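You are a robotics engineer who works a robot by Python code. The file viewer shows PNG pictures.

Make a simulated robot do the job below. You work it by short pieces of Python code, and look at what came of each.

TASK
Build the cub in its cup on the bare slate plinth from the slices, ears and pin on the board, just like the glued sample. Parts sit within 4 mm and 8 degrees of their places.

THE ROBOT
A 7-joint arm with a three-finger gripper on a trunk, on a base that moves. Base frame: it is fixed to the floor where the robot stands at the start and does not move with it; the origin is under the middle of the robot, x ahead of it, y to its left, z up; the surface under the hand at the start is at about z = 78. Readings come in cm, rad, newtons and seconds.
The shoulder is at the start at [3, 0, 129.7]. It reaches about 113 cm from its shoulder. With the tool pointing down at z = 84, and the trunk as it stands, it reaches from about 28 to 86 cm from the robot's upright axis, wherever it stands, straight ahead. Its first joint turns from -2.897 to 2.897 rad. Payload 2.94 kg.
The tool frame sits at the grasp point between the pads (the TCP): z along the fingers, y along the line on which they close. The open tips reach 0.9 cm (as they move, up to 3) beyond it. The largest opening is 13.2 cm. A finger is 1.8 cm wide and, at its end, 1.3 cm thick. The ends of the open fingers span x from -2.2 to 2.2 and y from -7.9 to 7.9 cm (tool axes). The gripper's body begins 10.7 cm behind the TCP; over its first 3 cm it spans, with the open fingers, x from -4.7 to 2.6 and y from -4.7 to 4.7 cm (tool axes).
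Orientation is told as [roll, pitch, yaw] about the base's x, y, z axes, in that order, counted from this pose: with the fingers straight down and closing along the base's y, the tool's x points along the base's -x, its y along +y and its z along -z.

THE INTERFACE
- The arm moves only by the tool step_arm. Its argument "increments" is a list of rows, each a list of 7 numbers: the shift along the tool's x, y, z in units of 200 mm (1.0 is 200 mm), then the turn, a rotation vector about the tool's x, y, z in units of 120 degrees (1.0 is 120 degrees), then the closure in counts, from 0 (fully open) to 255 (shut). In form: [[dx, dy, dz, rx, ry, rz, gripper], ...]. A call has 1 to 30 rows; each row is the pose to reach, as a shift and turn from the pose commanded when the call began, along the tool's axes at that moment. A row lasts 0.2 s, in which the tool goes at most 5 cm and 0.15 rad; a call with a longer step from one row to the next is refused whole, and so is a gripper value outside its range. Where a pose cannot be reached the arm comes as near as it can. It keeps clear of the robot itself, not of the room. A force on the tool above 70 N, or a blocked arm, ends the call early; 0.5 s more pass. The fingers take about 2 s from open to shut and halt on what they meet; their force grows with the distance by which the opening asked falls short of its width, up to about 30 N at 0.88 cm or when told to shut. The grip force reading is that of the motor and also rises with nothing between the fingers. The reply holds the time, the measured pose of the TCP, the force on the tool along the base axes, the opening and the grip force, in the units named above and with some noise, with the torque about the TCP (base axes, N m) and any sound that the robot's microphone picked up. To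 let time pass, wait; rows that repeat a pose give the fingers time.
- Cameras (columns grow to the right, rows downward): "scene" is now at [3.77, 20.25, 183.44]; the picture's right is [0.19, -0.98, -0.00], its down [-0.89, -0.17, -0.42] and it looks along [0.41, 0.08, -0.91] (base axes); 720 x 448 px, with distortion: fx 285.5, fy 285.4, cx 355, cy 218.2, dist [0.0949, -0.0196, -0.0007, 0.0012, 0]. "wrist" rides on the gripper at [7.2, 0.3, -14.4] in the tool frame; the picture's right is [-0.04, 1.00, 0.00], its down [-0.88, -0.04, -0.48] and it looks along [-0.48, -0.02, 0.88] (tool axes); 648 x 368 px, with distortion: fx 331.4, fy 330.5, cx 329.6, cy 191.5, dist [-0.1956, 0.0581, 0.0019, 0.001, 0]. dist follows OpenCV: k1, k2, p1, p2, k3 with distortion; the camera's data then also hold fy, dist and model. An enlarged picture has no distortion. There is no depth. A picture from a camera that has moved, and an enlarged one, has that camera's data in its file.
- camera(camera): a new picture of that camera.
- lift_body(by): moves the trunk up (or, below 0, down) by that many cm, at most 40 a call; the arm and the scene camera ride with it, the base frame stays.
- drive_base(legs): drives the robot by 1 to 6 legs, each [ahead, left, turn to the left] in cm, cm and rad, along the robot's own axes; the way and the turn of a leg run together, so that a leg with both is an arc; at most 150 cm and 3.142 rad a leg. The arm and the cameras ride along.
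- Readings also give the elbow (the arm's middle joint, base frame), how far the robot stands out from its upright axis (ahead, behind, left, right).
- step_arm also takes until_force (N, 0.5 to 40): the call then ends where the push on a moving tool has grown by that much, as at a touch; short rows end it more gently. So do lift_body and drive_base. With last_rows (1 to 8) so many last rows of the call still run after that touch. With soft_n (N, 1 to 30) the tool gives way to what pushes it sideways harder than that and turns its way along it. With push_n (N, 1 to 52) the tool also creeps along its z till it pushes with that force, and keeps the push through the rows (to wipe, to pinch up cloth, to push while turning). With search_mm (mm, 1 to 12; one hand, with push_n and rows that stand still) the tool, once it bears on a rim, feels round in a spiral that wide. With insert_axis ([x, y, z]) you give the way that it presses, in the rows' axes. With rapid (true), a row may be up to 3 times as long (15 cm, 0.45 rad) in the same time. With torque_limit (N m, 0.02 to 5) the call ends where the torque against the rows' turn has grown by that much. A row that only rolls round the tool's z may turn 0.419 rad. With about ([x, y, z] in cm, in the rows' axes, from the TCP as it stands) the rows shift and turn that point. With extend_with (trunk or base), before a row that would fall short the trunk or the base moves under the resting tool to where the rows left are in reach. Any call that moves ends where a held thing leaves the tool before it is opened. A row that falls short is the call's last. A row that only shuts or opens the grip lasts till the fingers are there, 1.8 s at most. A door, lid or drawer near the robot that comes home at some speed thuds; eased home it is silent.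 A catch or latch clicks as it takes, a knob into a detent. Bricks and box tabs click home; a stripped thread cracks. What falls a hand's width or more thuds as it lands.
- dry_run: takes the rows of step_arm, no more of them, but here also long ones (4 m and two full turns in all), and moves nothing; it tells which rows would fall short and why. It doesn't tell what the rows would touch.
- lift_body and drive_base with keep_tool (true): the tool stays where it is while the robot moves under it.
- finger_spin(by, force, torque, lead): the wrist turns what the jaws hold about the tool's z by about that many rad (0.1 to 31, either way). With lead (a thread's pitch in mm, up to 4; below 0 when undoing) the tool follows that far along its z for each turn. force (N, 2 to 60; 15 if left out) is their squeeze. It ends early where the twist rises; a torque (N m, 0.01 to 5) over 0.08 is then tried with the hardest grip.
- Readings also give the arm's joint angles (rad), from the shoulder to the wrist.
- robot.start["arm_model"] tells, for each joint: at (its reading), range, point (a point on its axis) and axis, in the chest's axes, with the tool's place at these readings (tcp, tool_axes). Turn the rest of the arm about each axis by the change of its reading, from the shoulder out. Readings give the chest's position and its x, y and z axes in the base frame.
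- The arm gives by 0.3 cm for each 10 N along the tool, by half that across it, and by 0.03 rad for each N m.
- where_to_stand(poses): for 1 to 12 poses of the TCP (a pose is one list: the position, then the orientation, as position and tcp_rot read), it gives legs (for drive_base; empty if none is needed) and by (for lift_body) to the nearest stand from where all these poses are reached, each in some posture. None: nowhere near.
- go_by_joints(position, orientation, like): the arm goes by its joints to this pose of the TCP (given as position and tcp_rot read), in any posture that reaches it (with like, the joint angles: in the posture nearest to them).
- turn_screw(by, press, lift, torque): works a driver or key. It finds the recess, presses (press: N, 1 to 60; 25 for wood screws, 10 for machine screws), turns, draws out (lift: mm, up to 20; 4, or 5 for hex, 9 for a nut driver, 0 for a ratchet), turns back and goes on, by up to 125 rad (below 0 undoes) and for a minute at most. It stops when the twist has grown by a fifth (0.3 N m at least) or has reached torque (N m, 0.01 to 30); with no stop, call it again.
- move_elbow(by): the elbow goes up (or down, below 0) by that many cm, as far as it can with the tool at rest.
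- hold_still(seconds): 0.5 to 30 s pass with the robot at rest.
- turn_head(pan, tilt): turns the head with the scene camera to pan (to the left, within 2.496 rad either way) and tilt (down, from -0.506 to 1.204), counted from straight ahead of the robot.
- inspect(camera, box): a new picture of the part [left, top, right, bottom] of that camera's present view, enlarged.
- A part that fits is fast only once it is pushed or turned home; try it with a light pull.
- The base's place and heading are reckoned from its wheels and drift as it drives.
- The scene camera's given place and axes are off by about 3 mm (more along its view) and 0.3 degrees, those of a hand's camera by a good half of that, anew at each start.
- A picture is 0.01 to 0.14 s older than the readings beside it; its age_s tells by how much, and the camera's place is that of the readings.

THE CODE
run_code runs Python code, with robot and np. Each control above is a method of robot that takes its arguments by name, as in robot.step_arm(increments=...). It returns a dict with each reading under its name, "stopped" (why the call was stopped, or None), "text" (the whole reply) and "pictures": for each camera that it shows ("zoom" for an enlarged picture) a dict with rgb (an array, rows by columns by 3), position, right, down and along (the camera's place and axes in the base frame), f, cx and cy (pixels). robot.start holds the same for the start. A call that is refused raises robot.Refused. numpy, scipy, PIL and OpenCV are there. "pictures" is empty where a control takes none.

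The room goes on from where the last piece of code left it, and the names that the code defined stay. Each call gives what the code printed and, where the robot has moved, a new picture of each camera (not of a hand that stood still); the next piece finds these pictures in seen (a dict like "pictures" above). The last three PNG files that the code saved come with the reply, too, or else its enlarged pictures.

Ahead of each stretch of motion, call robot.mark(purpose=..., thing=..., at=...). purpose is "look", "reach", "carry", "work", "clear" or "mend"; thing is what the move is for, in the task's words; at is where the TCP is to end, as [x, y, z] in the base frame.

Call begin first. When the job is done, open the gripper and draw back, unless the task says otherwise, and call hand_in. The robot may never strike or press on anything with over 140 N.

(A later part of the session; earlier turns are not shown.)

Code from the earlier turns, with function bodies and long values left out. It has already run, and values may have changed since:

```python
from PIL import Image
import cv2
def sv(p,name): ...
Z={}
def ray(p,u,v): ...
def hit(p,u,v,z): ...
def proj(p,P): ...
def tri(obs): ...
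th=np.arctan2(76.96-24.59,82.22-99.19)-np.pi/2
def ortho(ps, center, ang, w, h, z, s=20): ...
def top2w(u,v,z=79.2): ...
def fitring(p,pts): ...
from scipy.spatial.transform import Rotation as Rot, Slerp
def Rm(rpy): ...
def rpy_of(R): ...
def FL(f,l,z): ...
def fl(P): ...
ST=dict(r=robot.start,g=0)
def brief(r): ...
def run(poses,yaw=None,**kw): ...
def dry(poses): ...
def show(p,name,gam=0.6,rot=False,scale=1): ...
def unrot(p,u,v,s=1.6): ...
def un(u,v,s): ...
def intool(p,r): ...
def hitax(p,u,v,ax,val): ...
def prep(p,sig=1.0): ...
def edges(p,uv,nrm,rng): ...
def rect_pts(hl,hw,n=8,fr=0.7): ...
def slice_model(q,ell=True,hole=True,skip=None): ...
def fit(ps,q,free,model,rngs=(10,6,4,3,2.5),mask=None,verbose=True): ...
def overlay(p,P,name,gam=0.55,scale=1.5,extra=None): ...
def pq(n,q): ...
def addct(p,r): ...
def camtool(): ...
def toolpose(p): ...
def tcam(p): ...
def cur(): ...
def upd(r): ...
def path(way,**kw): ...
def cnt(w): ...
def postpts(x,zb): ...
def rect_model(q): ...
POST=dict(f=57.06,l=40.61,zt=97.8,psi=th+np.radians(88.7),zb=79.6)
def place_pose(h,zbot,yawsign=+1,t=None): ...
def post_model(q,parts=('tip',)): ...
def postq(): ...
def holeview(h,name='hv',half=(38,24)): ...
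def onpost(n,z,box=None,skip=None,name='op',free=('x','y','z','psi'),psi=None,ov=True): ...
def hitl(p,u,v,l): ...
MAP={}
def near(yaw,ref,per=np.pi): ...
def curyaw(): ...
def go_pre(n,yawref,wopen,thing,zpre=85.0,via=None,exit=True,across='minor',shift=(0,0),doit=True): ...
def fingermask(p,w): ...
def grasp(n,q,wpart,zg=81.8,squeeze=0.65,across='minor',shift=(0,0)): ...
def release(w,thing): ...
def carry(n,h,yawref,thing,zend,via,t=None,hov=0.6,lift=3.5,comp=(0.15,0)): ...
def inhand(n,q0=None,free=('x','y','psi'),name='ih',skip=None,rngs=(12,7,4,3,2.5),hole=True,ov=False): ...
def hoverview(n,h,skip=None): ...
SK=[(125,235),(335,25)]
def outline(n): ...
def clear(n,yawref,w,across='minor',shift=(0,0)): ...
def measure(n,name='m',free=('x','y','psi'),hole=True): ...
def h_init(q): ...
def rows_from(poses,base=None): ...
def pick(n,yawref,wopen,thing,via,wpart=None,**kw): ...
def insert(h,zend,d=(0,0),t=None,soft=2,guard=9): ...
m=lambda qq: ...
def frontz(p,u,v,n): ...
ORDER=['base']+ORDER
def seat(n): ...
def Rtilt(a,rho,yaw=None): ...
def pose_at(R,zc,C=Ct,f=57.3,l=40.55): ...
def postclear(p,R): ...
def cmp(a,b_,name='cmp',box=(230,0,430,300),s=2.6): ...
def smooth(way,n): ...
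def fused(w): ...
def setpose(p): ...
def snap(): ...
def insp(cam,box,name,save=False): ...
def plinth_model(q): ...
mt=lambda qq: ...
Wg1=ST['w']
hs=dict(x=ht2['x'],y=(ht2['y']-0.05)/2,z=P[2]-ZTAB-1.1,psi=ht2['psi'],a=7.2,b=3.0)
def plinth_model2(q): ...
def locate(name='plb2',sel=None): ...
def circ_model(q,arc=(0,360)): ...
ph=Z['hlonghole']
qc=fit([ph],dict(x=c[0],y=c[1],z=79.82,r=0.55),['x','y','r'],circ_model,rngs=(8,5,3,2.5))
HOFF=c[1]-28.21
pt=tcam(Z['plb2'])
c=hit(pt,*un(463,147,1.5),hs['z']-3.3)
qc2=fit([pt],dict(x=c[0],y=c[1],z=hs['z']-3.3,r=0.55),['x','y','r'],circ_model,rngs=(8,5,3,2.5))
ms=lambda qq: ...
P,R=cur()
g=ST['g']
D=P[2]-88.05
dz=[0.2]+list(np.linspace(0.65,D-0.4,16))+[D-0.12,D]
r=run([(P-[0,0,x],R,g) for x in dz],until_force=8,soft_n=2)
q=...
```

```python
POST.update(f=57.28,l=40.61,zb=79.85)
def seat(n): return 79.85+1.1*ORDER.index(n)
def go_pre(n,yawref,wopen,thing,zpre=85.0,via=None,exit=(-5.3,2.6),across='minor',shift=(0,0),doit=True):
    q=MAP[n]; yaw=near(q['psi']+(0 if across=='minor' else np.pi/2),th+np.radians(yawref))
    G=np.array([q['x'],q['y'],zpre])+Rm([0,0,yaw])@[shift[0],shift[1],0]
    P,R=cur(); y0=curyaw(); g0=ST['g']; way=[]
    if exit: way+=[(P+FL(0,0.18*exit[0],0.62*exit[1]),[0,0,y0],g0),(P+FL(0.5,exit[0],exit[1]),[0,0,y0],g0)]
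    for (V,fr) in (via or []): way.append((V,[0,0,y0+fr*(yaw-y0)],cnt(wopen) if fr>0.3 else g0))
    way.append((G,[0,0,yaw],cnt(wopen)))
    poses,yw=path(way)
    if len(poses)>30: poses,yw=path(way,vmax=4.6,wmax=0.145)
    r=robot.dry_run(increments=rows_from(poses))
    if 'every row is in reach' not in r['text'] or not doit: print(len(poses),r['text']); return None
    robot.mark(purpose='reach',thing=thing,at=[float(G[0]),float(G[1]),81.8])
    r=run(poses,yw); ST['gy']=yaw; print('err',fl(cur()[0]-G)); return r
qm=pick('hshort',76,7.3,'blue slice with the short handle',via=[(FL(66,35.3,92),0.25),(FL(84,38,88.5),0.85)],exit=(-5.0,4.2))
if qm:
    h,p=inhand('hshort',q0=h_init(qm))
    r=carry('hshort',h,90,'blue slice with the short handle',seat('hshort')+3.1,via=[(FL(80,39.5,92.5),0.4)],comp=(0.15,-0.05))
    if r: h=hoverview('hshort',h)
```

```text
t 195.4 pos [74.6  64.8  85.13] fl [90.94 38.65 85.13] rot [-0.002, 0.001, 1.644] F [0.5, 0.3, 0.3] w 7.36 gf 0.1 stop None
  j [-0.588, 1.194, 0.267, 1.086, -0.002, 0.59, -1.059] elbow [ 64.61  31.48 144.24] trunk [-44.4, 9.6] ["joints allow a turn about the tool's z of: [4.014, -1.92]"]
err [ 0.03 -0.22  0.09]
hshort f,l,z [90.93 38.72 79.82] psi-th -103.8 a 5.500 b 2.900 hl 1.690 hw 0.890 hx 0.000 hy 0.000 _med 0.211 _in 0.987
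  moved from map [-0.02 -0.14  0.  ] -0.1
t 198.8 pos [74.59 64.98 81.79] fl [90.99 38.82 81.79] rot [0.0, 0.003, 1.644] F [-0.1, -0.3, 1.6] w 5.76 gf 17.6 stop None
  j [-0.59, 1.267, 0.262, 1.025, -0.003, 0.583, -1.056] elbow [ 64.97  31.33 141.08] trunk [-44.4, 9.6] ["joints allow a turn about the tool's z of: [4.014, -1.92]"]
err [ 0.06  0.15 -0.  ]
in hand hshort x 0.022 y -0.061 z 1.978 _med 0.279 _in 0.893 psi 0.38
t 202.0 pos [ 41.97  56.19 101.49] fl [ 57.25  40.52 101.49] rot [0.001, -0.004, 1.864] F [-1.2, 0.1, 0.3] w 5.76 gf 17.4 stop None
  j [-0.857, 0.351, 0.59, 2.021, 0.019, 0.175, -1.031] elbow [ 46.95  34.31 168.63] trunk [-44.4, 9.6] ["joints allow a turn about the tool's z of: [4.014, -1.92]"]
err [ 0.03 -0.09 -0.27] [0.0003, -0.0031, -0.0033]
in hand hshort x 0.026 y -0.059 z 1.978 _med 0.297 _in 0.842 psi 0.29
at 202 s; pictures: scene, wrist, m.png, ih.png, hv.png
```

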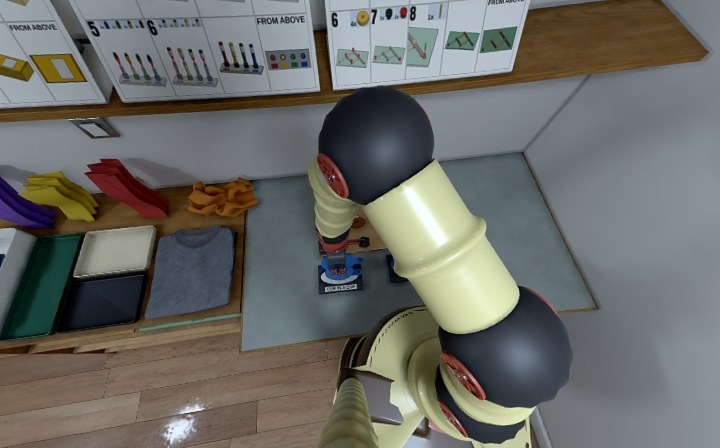

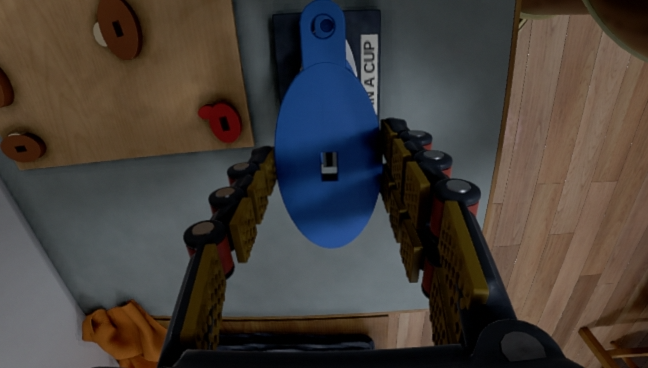

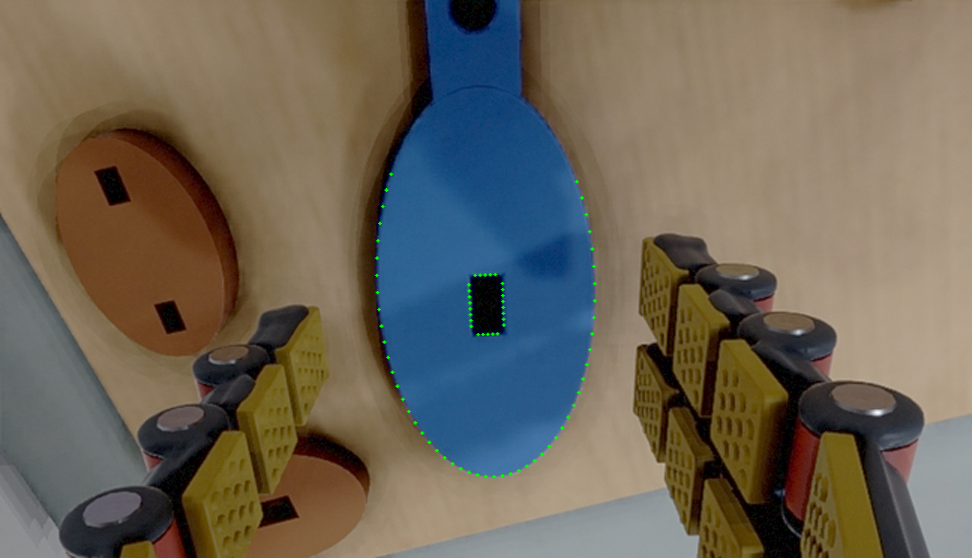

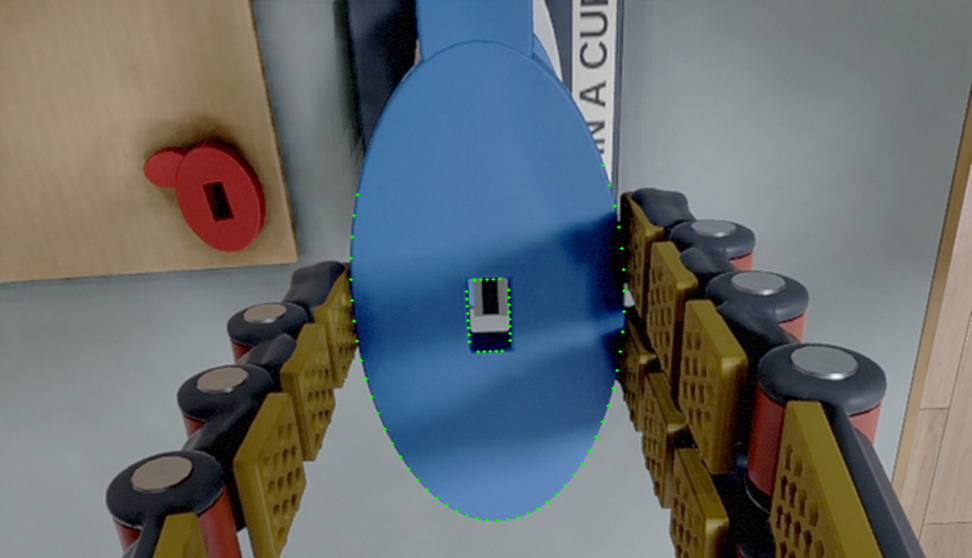

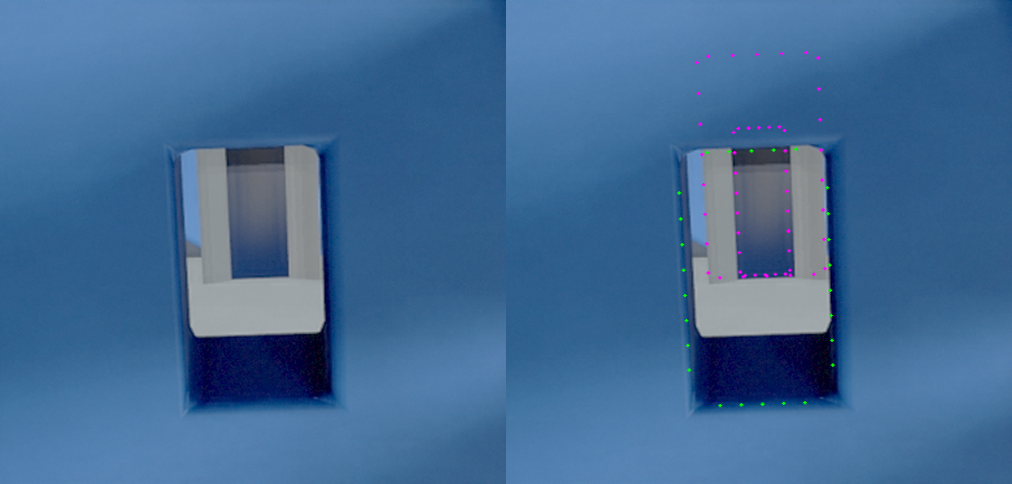

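```python
def place(n,h,thing,wrel,d=(0,0),skip=SK,check=True):
    zend=seat(n)+h['z']+1.1-0.06
    r=insert(h,zend,d=d)
    if r['stopped'] is None or abs(cur()[0][2]-zend)<0.3:
        release(wrel,thing)
        if check: return onpost(n,seat(n)+1.1,skip=skip)[0]
q=place('hshort',h,'blue slice with the short handle',7.3,d=(-0.01,0.02))
ph=insp('wrist',[280,0,370,52],'hh'); c=hit(ph,*proj(ph,FL(57.1,33.5,88.65))[0],88.65)
qh=fit([ph],dict(x=c[0],y=c[1],z=88.65,r=0.55),['x','y','r'],circ_model,rngs=(22,12,5,3,2.5)); print('handle hole',fl(np.array([qh['x'],qh['y'],qh['z']])),qh['r'],qh['_med'],qh['_in'])
overlay(ph,circ_model(qh)[0],'hh',extra=circ_model(dict(qh,z=85.35))[0]);
```

```text
correction [-0.03  0.12  0.  ]
t 207.7 pos [41.94 56.41 90.89] fl [57.29 40.73 90.89] rot [0.003, -0.002, 1.864] F [-1.6, 0.5, -0.2] w 5.76 gf 17.2 stop None
  j [-0.857, 0.555, 0.731, 1.826, 0.112, 0.024, -1.124] elbow [ 52.06  37.48 159.2 ] trunk [-44.4, 9.6] ["joints allow a turn about the tool's z of: [6.283, -4.712]"]
end [57.26 40.68 90.83] hole at [57.31 40.67 87.75] [0.002, -0.0026, -0.0006] [0.0, 0.03, -0.01]
t 208.6 pos [41.98 56.41 90.84] fl [57.32 40.72 90.84] rot [-0.005, -0.004, 1.866] F [0.2, -0.8, -0.7] w 7.34 gf 0.0 stop None
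  j [-0.859, 0.574, 0.702, 1.848, 0.084, 0.007, -1.094] elbow [ 52.4   37.64 158.88] trunk [-44.1, 9.9] ['mean force: [-0.97, 0.07, 0.27]', "joints allow a turn about the tool's z of: [6.283, -4.712]"]
hshort on post f,l,z [57.3  40.62 88.67] psi-th 88.5 a 5.500 b 2.900 hl 1.690 hw 0.890 _med 0.189 _in 1.000
handle hole [57.11 33.47 88.65] 0.5094944211541218 0.21484633195406916 0.9722222222222222
at 209 s; pictures: scene, wrist, op.png, hh.png
```

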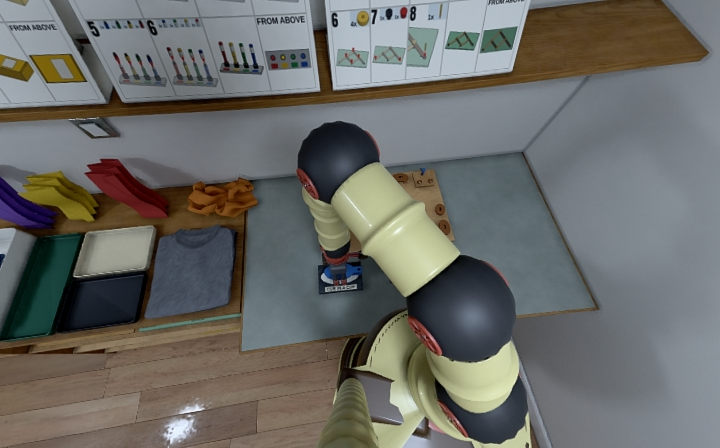

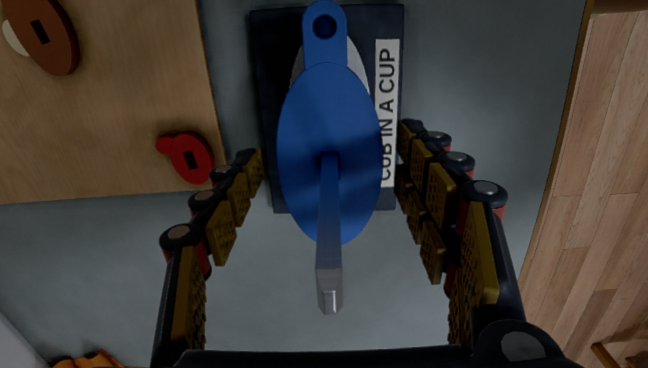

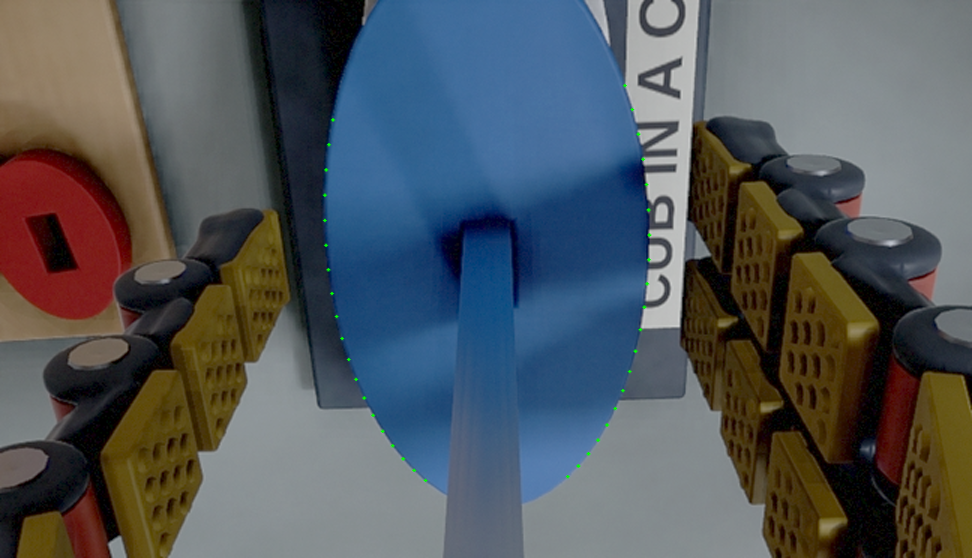

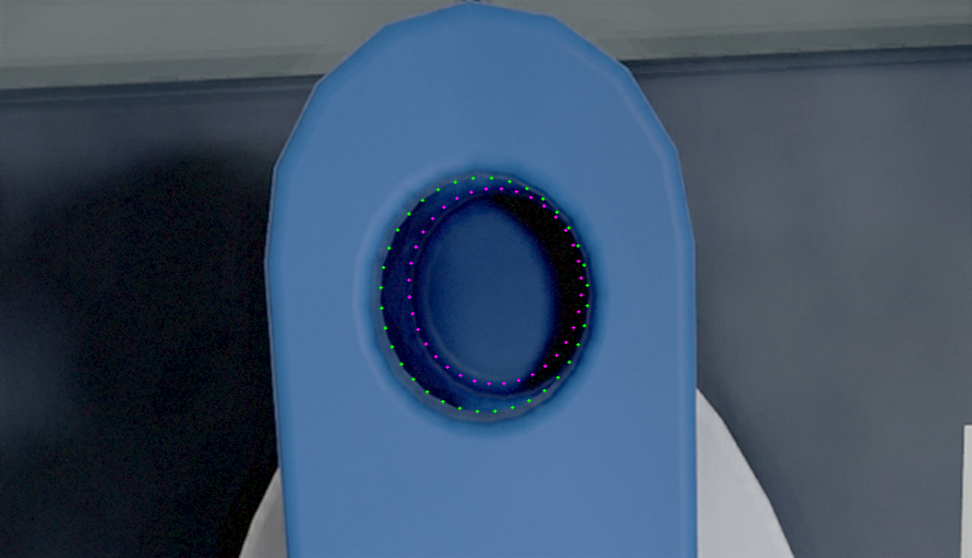

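```python
HOLE=fl(np.array([qh['x'],qh['y'],qh['z']]))
show(Z['hold1'],'hold1',gam=0.5,scale=1.6)
show(insp('scene',[400,160,445,195],'hold2'),'hold2',gam=0.6,scale=1.5)
a=Z['b2']['rgb'][30:250,320:560]; Image.fromarray(cv2.resize((255*(a/255.)**0.6).astype(np.uint8),None,fx=4,fy=4,interpolation=cv2.INTER_CUBIC)).save('hold0.png')
```

```text
at 209 s; pictures: hold1.png, hold2.png, hold0.png
```

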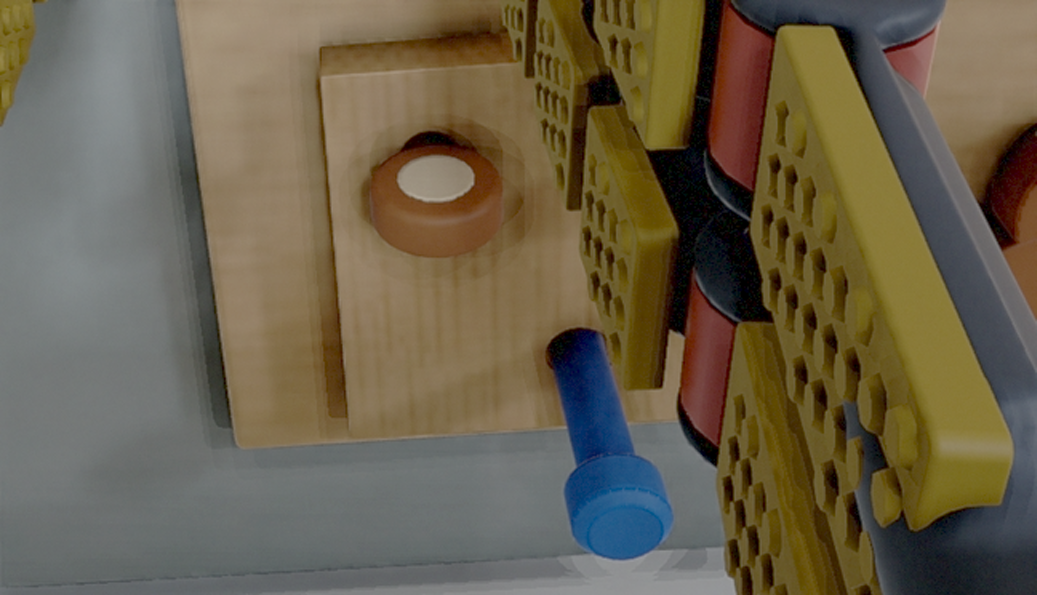

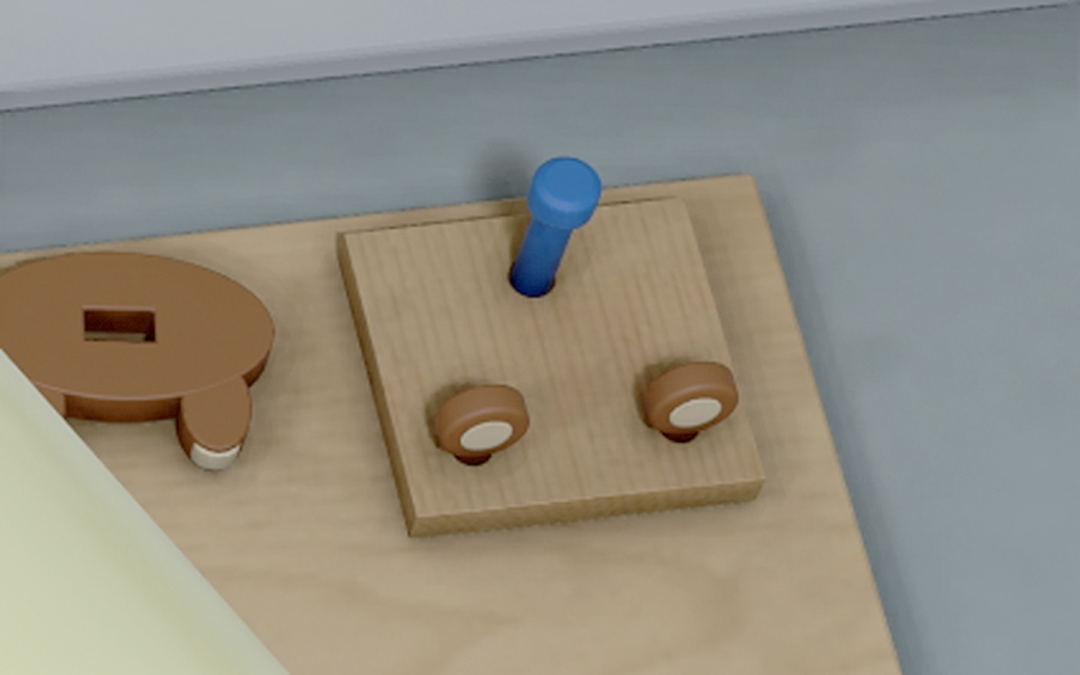

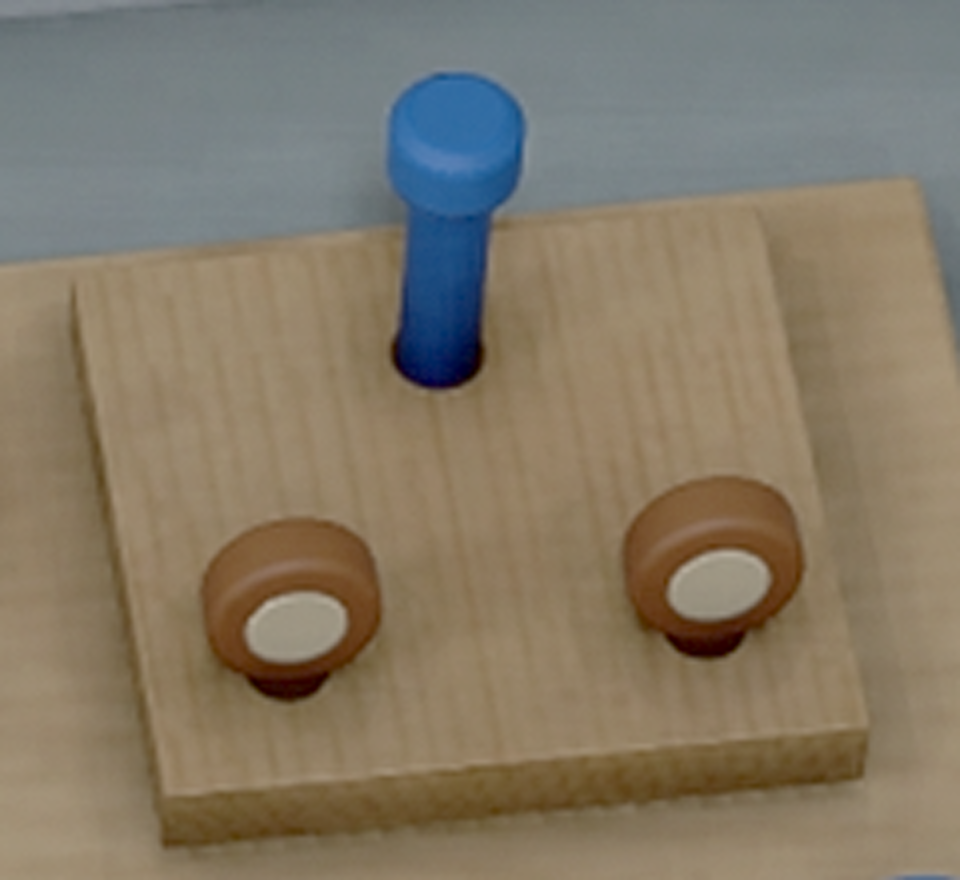

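```python
def vert(p,base_uv,zb,top_uv):
    B=hit(p,*base_uv,zb); o,d=ray(p,*top_uv); t=(B[:2]-o[:2])@d[:2]/(d[:2]@d[:2]); T=o+t*d; return fl(B),fl(T)
h1_=Z['hold1']; h2_=Z['hold2']; u6=lambda u,v:un(u,v,1.6); u5=lambda u,v:un(u,v,1.5)
b0=lambda u,v:(320+(u+.5)/4-.5,30+(v+.5)/4-.5)
print('block',vert(h1_,u6(322,47),78.7,u6(321,76)),vert(h2_,u5(410,535),78.7,u5(412,516)),vert(Z['b2'],b0(164,846),78.7,b0(163,796)))
ZB=79.9
print('pin',vert(h1_,u6(580,354),ZB,u6(624,529)),vert(h2_,u5(532,277),ZB,u5(567,182)),vert(Z['b2'],b0(438,353),ZB,b0(457,118)))
print('earR',vert(h1_,u6(430,152),ZB,u6(435,195)),vert(h2_,u5(679,424),ZB,u5(692,399)),vert(Z['b2'],b0(705,623),ZB,b0(714,560)))
print('earL',vert(h2_,u5(472,447),ZB,u5(482,422)),vert(Z['b2'],b0(288,664),ZB,b0(291,600)))
print('paws by scene',fl(hit(h2_,*u5(120,326),79.8)),'map',fl(np.array([MAP['paws']['x'],MAP['paws']['y'],0])))
print('head dia',np.linalg.norm(hit(h1_,*u6(565,500),84.3)-hit(h1_,*u6(671,500),84.3)),'shaft',np.linalg.norm(hit(h1_,*u6(570,440),82.4)-hit(h1_,*u6(630,440),82.4)),'ear dia',np.linalg.norm(hit(h1_,*u6(370,198),81.3)-hit(h1_,*u6(502,195),81.3)))
```

```text
block (array([93.95, -5.8 , 78.7 ]), array([93.95, -5.84, 79.62])) (array([92.97,  3.52, 78.7 ]), array([93.03,  3.62, 79.5 ])) (array([93.16,  3.33, 78.7 ]), array([93.17,  3.37, 79.6 ]))
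pin (array([99.95, -1.57, 79.9 ]), array([99.96, -1.6 , 83.78])) (array([98.96, -0.5 , 79.9 ]), array([98.98, -0.47, 83.85])) (array([99.1 , -0.75, 79.9 ]), array([99.1 , -0.75, 83.88]))
earR (array([95.37, -4.14, 79.9 ]), array([95.37, -4.17, 81.07])) (array([94.51, -3.05, 79.9 ]), array([94.49, -3.08, 81.03])) (array([94.7 , -3.29, 79.9 ]), array([94.69, -3.31, 81.01]))
earL (array([94.48,  1.95, 79.9 ]), array([94.48,  1.94, 81.01])) (array([94.68,  1.69, 79.9 ]), array([94.69,  1.7 , 81.03]))
paws by scene [98.86  9.52 79.8 ] map [99.76  8.47  0.  ]
head dia 1.5724297110444765 shaft 0.9746174199932257 ear dia 2.0525554739156675
at 209 s; pictures: none, as the robot has not moved
```

```python
t=tcam(Z['fg'])
print('tips at w 3.58',hitax(t,*u5(634,108),0,2.2),hitax(t,*u5(318,238),0,0.9))
def travel(G,yaw,wopen,thing,via,exit=(-5.3,2.6),zat=None,purpose='reach'):
    P,R=cur(); y0=curyaw(); g0=ST['g']; way=[]
    if exit: way+=[(P+FL(0,0.18*exit[0],0.62*exit[1]),[0,0,y0],g0),(P+FL(0.5,exit[0],exit[1]),[0,0,y0],g0)]
    g1=g0 if wopen is None else cnt(wopen)
    for (V,fr) in via: way.append((V,[0,0,y0+fr*(yaw-y0)],g1 if fr>0.3 else g0))
    way.append((G,[0,0,yaw],g1))
    poses,yw=path(way)
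    if len(poses)>30: poses,yw=path(way,vmax=4.6,wmax=0.145)
    r=robot.dry_run(increments=rows_from(poses))
    if 'every row is in reach' not in r['text']: print(len(poses),r['text']); return None
    robot.mark(purpose=purpose,thing=thing,at=[float(G[0]),float(G[1]),float(G[2] if zat is None else zat)])
    r=run(poses,yw); ST['gy']=yaw; print('err',fl(cur()[0]-G)); return r
r=travel(FL(100.0,-1.57,88.3),POST['psi'],3.2,'blue handle pin',via=[(FL(68,27,93),0.2),(FL(90,5,91),0.85)],zat=85.7)
pp=insp('wrist',[270,100,390,190],'pin1'); show(pp,'pin1',gam=0.55,scale=1.7)
pe=insp('wrist',[370,60,520,200],'ears1'); show(pe,'ears1',gam=0.55,scale=1.5)
```

```text
tips at w 3.58 [2.2  1.73 3.29] [ 0.9  -1.85  3.15]
t 213.4 pos [95.43 29.29 88.09] fl [99.81 -1.55 88.09] rot [-0.002, -0.003, 1.863] F [-0.5, 0.5, -0.6] w 3.21 gf 0.0 stop None
  j [-0.045, 1.391, 0.141, 0.721, 0.005, 0.881, -1.827] elbow [ 65.53   7.86 138.47] trunk [-44.1, 9.9] ["joints allow a turn about the tool's z of: [4.712, -1.047]"]
err [-0.18  0.01 -0.19]
at 213 s; pictures: scene, wrist, pin1.png, ears1.png
```

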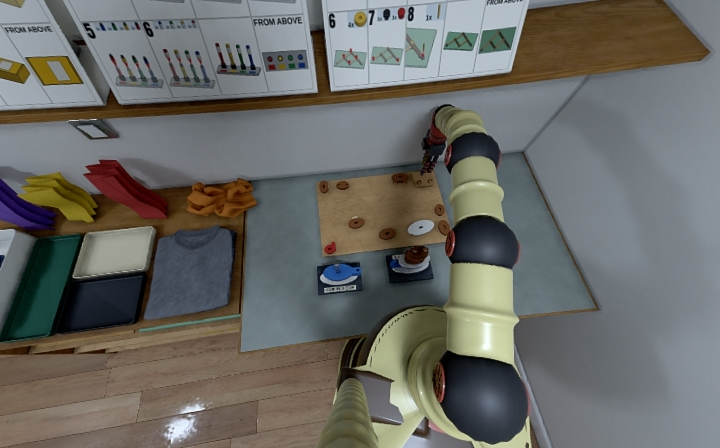

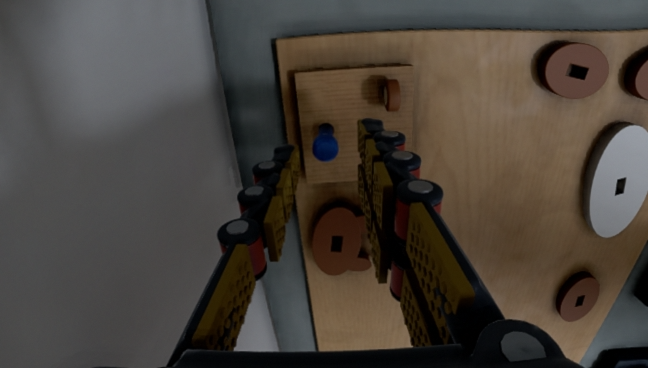

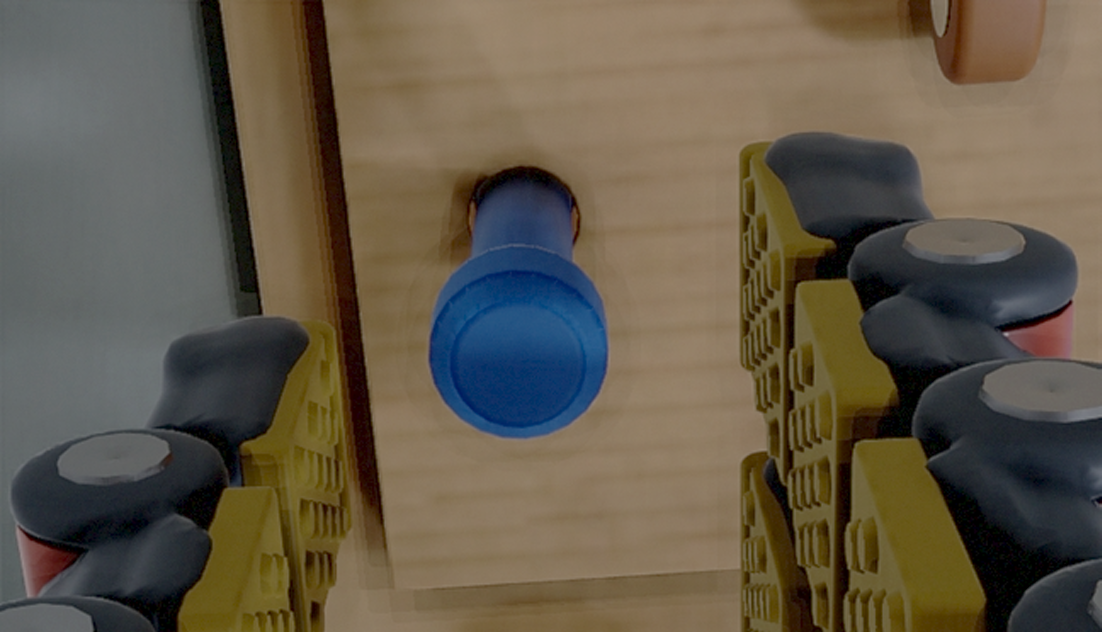

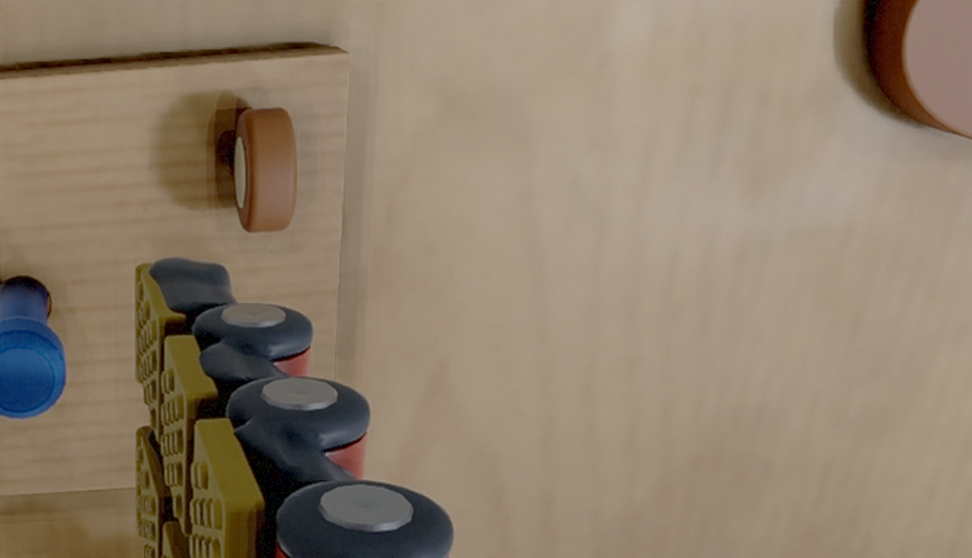

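```python
u7=lambda u,v:un(u,v,1.7)
X,res=tri([(pp,*u7(518,367)),(h1_,*u6(624,529))]); print('pin top',fl(X),res); PT=X
X,res=tri([(pp,*u7(524,218)),(h1_,*u6(580,354))]); print('pin hole',fl(X),res)
print(vert(pp,u7(524,218),79.7,u7(518,367)))
X,res=tri([(pe,*u5(266,168)),(h1_,*u6(435,195))]); print('earR centre',fl(X),res)
X,res=tri([(pe,*u5(349,53)),(h1_,*u6(321,76))]); print('block corner',fl(X),res)
t=tcam(pp)
for nm,(u,v),x in [('th near',(332,324),.9),('th far',(351,530),-.9),('f1 near',(742,148),2.2),('f1 far',(741,362),.4),('f2 near',(743,457),-.4)]: print(nm,hitax(t,*u7(u,v),0,x))
print('thumb pad top near',hitax(t,*u7(275,452),0,.9),'f1 top near',hitax(t,*u7(792,252),0,2.2))
for z in (83.5,83.7):
    print(z,'head r',np.linalg.norm(hit(pp,*u7(429,350),z-0.3)-hit(pp,*u7(608,345),z-0.3))/2, 'head bottom near',fl(hit(pp,*u7(520,244),z-1.0)), 'chamfer',fl(hit(pp,*u7(520,270),z-0.3)),'top centre',fl(hit(pp,*u7(518,367),z)))
```

```text
pin top [100.11  -1.55  83.67] [array([ 0.1, -1.2]), array([0.8, 0.1])]
pin hole [100.09  -1.58  79.73] [array([-0.1,  2.3]), array([-1.4, -0.5])]
(array([100.09,  -1.61,  79.7 ]), array([100.1 ,  -1.61,  83.86]))
earR centre [95.56 -4.16 80.82] [array([-0.1,  0.4]), array([-0.4, -0.2])]
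block corner [93.92 -5.84 79.65] [array([ 0., -0.]), array([ 0. , -0.1])]
th near [ 0.9  -1.75  3.23]
th far [-0.9  -1.73  3.08]
f1 near [2.2  1.62 3.31]
f1 far [0.4  1.61 3.28]
f2 near [-0.4   1.61  3.15]
thumb pad top near [ 0.9  -1.94  0.63] f1 top near [2.2  1.78 0.74]
83.5 head r 0.8091525360261724 head bottom near [100.05  -2.27  82.5 ] chamfer [100.04  -2.27  83.2 ] top centre [100.12  -1.47  83.5 ]
83.7 head r 0.8007512610853973 head bottom near [100.05  -2.34  82.7 ] chamfer [100.04  -2.34  83.4 ] top centre [100.11  -1.55  83.7 ]
at 213 s; pictures: none, as the robot has not moved
```

```python
P,R=cur(); Rg=Rm([0,0,POST['psi']]); G=FL(100.08,-1.56,85.9); g=ST['g']
poses=[(np.r_[P[:2]+a*(G-P)[:2],P[2]+b_*(G[2]-P[2])],Rg,g) for a,b_ in ((0.7,0.12),(1,0.35),(1,0.62),(1,0.85),(1,1))]+[(G,Rg,cnt(0.85))]
r=run(poses,until_force=6); print('err',fl(cur()[0]-G))
pg=tcam(insp('wrist',[285,115,375,185],'pin2')); show(pg,'pin2',gam=0.5,scale=1.7); Ppin=cur()[0]
```

```text
t 216.3 pos [95.87 29.37 85.92] fl [100.25  -1.61  85.92] rot [0.004, 0.003, 1.859] F [1.0, -0.4, 0.9] w 1.57 gf 17.9 stop None
  j [-0.049, 1.477, 0.11, 0.642, -0.005, 0.909, -1.81] elbow [ 65.54   7.97 135.43] trunk [-44.1, 9.9] ["joints allow a turn about the tool's z of: [4.712, -1.047]"]
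err [ 0.19 -0.03  0.  ]
at 216 s; pictures: scene, wrist, pin2.png
```

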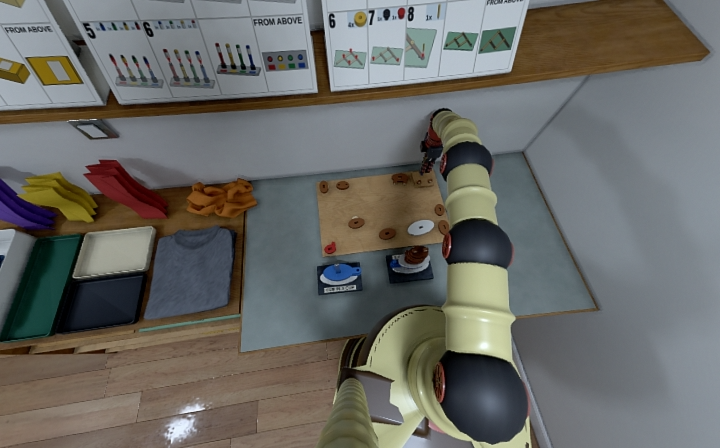

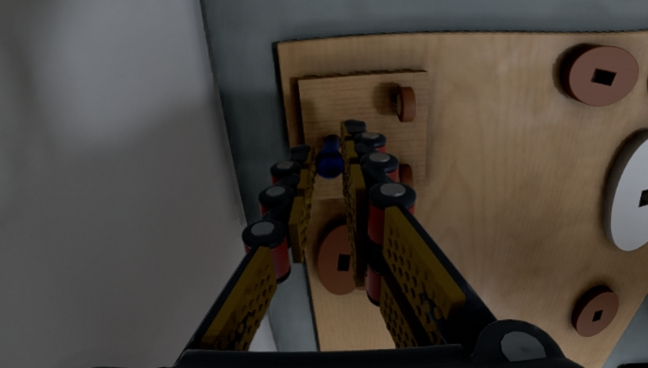

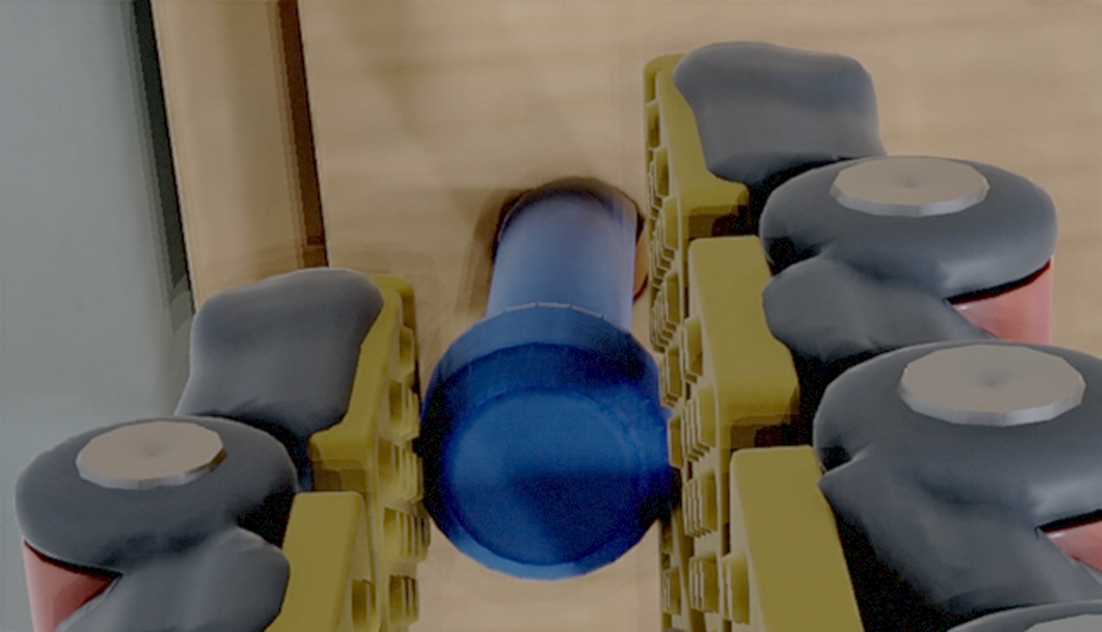

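```python
P,R=cur(); yaw=POST['psi']; g=ST['g']; Ph=FL(HOLE[0]+0.1,HOLE[1],96.7)
way=[(P+[0,0,2.2],[0,0,yaw],g),(P+FL(-0.8,0.6,5.0),[0,0,yaw],g),(FL(84,15,94.5),[0,0,yaw],g),(FL(64,30,98),[0,0,yaw],g),(Ph+FL(1,-0.6,0.6),[0,0,yaw],g),(Ph,[0,0,yaw],g)]
poses,yw=path(way,vmax=3.8); poses=[(P+[0,0,0.4],Rm([0,0,yaw]),g)]+poses; dry(poses)
robot.mark(purpose='carry',thing='blue handle pin',at=[float(Ph[0]),float(Ph[1]),91.9])
r=run(poses,yw); print('err',fl(cur()[0]-Ph))
pq_=insp('wrist',[290,105,370,185],'pin3')
overlay(pq_,circ_model(qh)[0],'pin3',gam=0.5,scale=2.0);
```

```text
20 rows: every row is in reach
t 221.3 pos [44.1  49.36 96.63] fl [57.17 33.36 96.63] rot [-0.003, -0.003, 1.86] F [0.4, 0.9, 0.3] w 1.57 gf 18.3 stop None
  j [-0.691, 0.37, 0.744, 1.974, 0.035, 0.045, -1.208] elbow [ 50.77  30.81 164.77] trunk [-44.1, 9.9] ["joints allow a turn about the tool's z of: [6.283, -4.538]"]
err [-0.06 -0.14 -0.08]
at 221 s; pictures: scene, wrist, pin3.png
```

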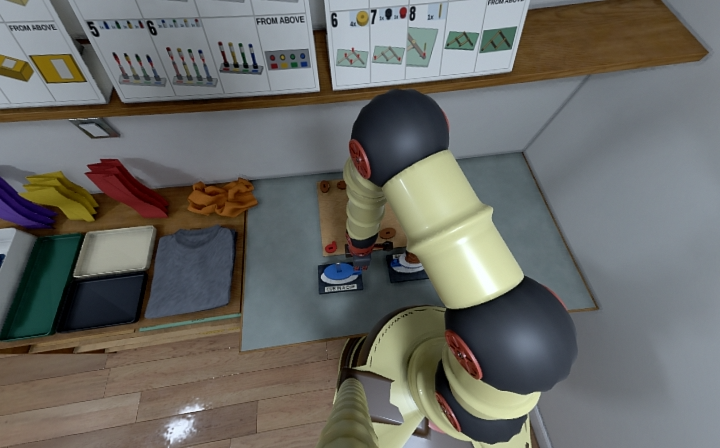

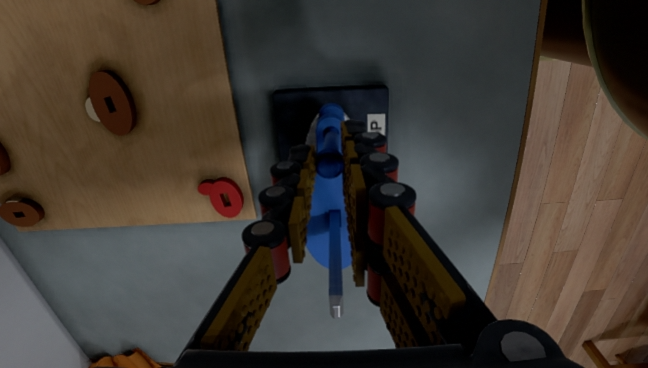

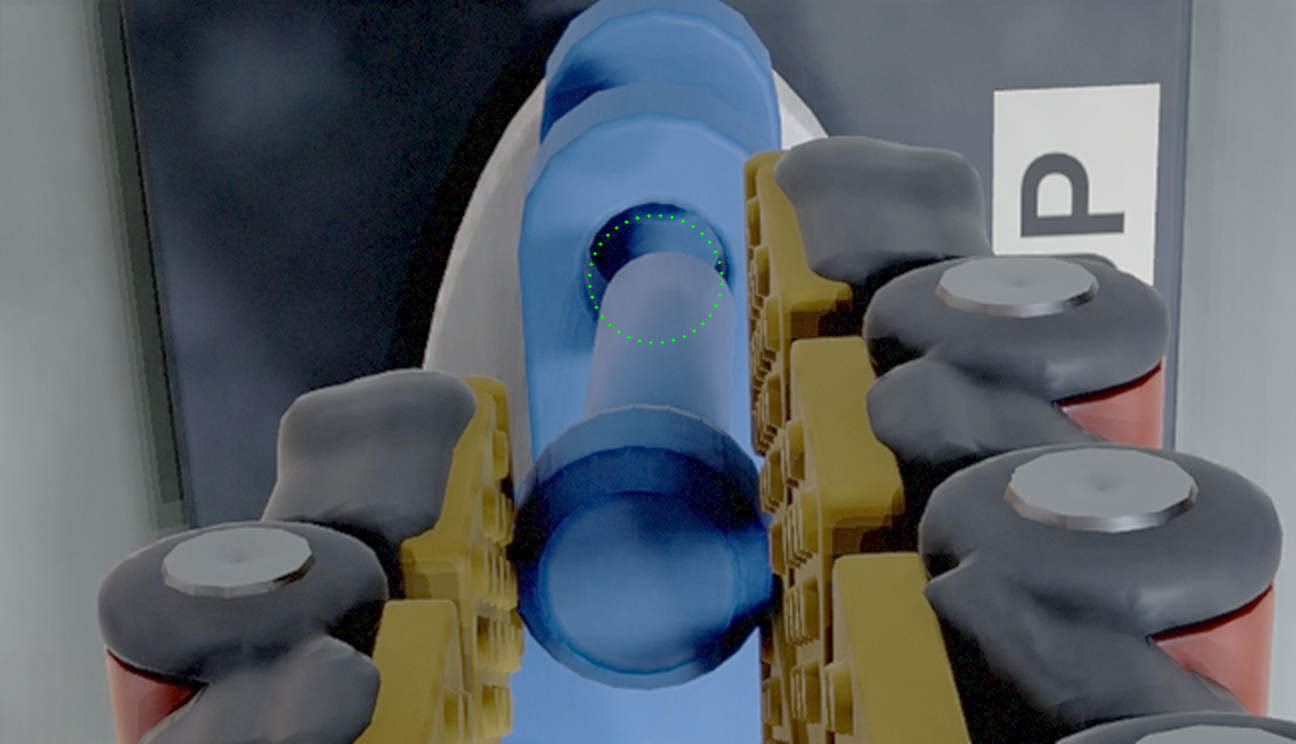

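```python
t=tcam(pq_); u2=lambda u,v:un(u,v,2.0); P,R=cur(); zh=P[2]-88.65
top=hitax(t,*u2(641,588),2,2.22); print('head top',top)
L=hitax(t,*u2(600,315),2,6.9); Rr=hitax(t,*u2(734,315),2,6.9); N=hitax(t,*u2(668,251),2,6.9); print('end',L,Rr,N,'dia',Rr[1]-L[1])
end=np.array([N[0]-(Rr[1]-L[1])/2,(L[1]+Rr[1])/2,6.9]); print('end centre',end,'lean deg',np.degrees((end-top)[:2]/(6.9-2.22)))
L=hitax(t,*u2(586,270),2,zh); Rr=hitax(t,*u2(729,265),2,zh); N=hitax(t,*u2(656,203),2,zh); print('hole',L,Rr,N,'dia',Rr[1]-L[1])
hole=np.array([N[0]-(Rr[1]-L[1])/2,(L[1]+Rr[1])/2,zh]); print('hole centre',hole,'world',fl(P+R@hole),'stored',HOLE,'end world',fl(P+R@end),'top world',fl(P+R@top))
```

```text
head top [-0.12 -0.04  2.22]
end [-0.02 -0.34  6.9 ] [-0.06  0.65  6.9 ] [0.44 0.18 6.9 ] dia 0.9871550694708797
end centre [-0.05  0.15  6.9 ] lean deg [0.93 2.33]
hole [-0.03 -0.46  7.97] [-0.03  0.64  7.97] [0.48 0.1  7.97] dia 1.099531371216956
hole centre [-0.07  0.09  7.97] world [57.09 33.42 88.65] stored [57.11 33.47 88.65] end world [57.02 33.4  89.72] top world [57.2  33.46 94.4 ]
at 221 s; pictures: none, as the robot has not moved
```

```python
a=np.array([0.5*(end-top)[0],(end-top)[1],(end-top)[2]]); a/=np.linalg.norm(a); aw=R@a; v=np.cross(aw,[0,0,-1.]); 
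H=P+R@hole; E0=P+R@end; g=ST['g']; poses=[]
for s,z in ((0.3,89.7),(0.65,89.6),(0.9,89.45),(1,89.25),(1,89.0),(1,88.75),(1,88.45),(1,88.1),(1,87.7),(1,87.3)):
    Rk=Rot.from_rotvec(v*s*0.9).as_matrix()@R; E=np.r_[E0[:2]+s*(H-E0)[:2],z]; poses.append((E-Rk@end,Rk,g))
dry(poses)
r=run(poses,until_force=4,soft_n=1.5); P,R=cur(); print('end',fl(P+R@end),'top',fl(P+R@top))
pq2=insp('wrist',[290,105,370,185],'pin4'); show(pq2,'pin4',gam=0.5,scale=1.7)
show(insp('scene',[335,255,375,285],'pin5'),'pin5',gam=0.55,scale=1.4)
```

```text
10 rows: every row is in reach
t 223.7 pos [44.13 49.32 94.1 ] fl [57.18 33.31 94.1 ] rot [-0.031, -0.002, 1.864] F [0.1, 0.4, 0.1] w 1.57 gf 17.3 stop None
  j [-0.7, 0.267, 0.998, 1.805, -0.237, 0.038, -0.93] elbow [ 49.02  30.55 162.08] trunk [-44.1, 9.9] ["joints allow a turn about the tool's z of: [4.014, -4.712]"]
end [57.26 33.39 87.21] top [57.3  33.45 91.9 ]
at 224 s; pictures: scene, wrist, pin4.png, pin5.png
```

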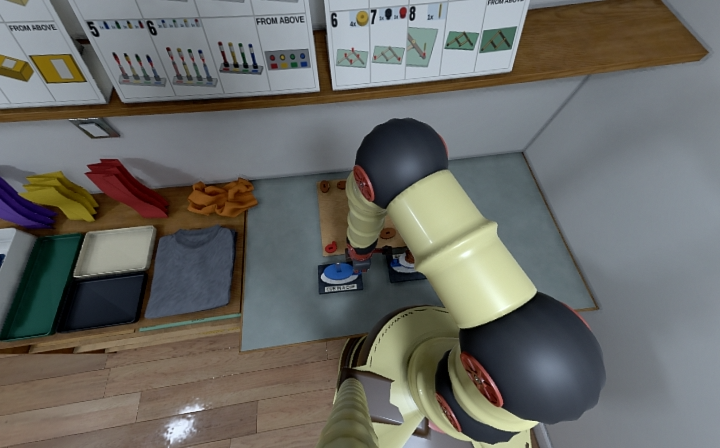

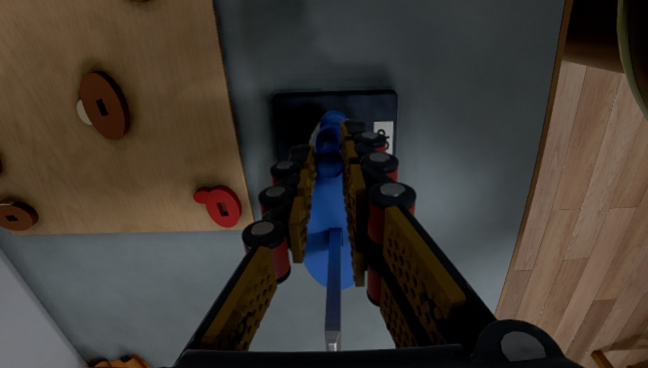

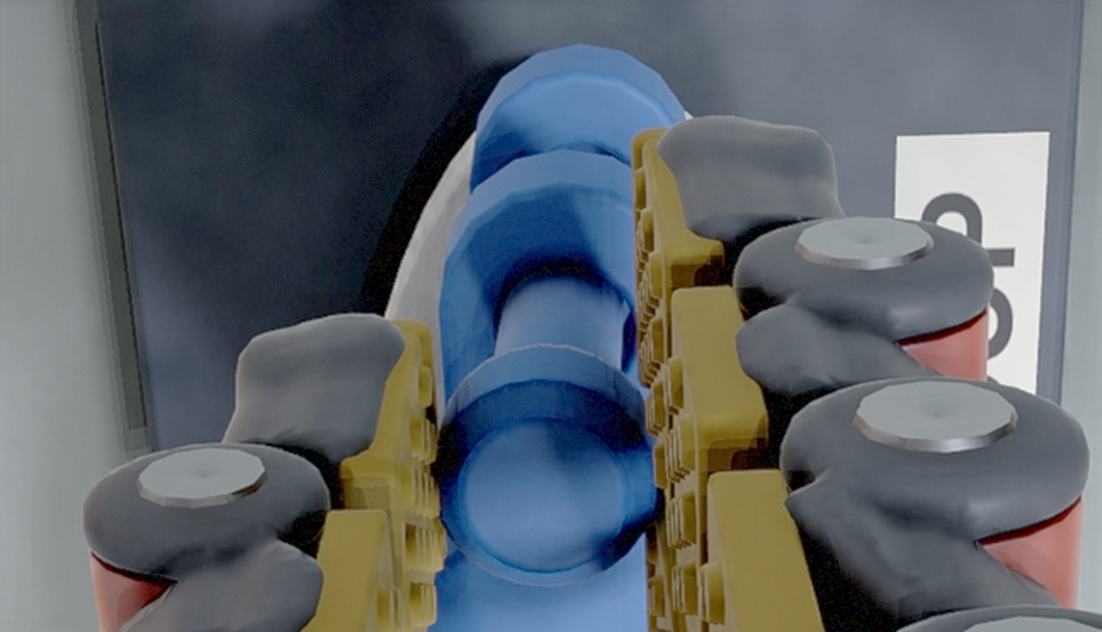

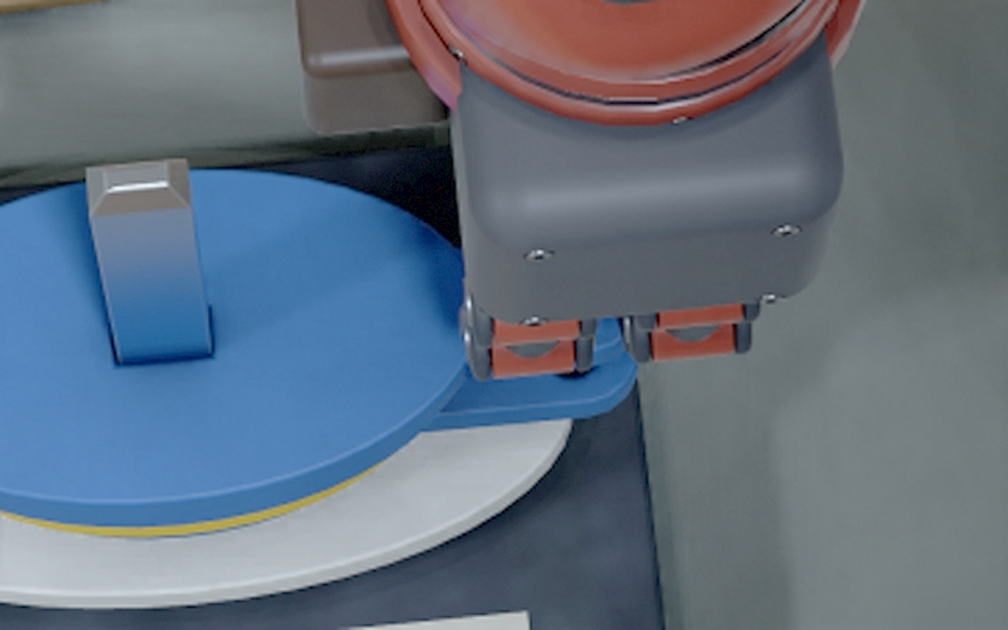

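```python
P,R=cur(); g=ST['g']; T0=P+R@top; D=T0[2]-89.55; d=FL(-0.11,0.03,0)
dz=[0.25,0.6,0.95,1.25,1.5,1.7,1.9,2.05,D-0.16,D-0.08,D]
r=run([(P+d*min(1,(i+1)/2)-[0,0,x],R,g) for i,x in enumerate(dz)],until_force=4,soft_n=1.5); P,R=cur(); print('end',fl(P+R@end),'top',fl(P+R@top))
pq2=insp('wrist',[290,105,370,185],'pin4'); show(pq2,'pin4',gam=0.5,scale=1.7)
```

```text
t 226.3 pos [43.96 49.3  91.94] fl [57.02 33.35 91.94] rot [-0.032, -0.002, 1.864] F [0.0, -0.1, -0.1] w 1.57 gf 18.1 stop None
  j [-0.703, 0.26, 1.105, 1.707, -0.278, 0.035, -0.888] elbow [ 49.03  30.8  159.91] trunk [-44.1, 9.9] ["joints allow a turn about the tool's z of: [4.014, -4.712]"]
end [57.02 33.42 85.06] top [57.06 33.48 89.74]
at 226 s; pictures: scene, wrist, pin4.png
```

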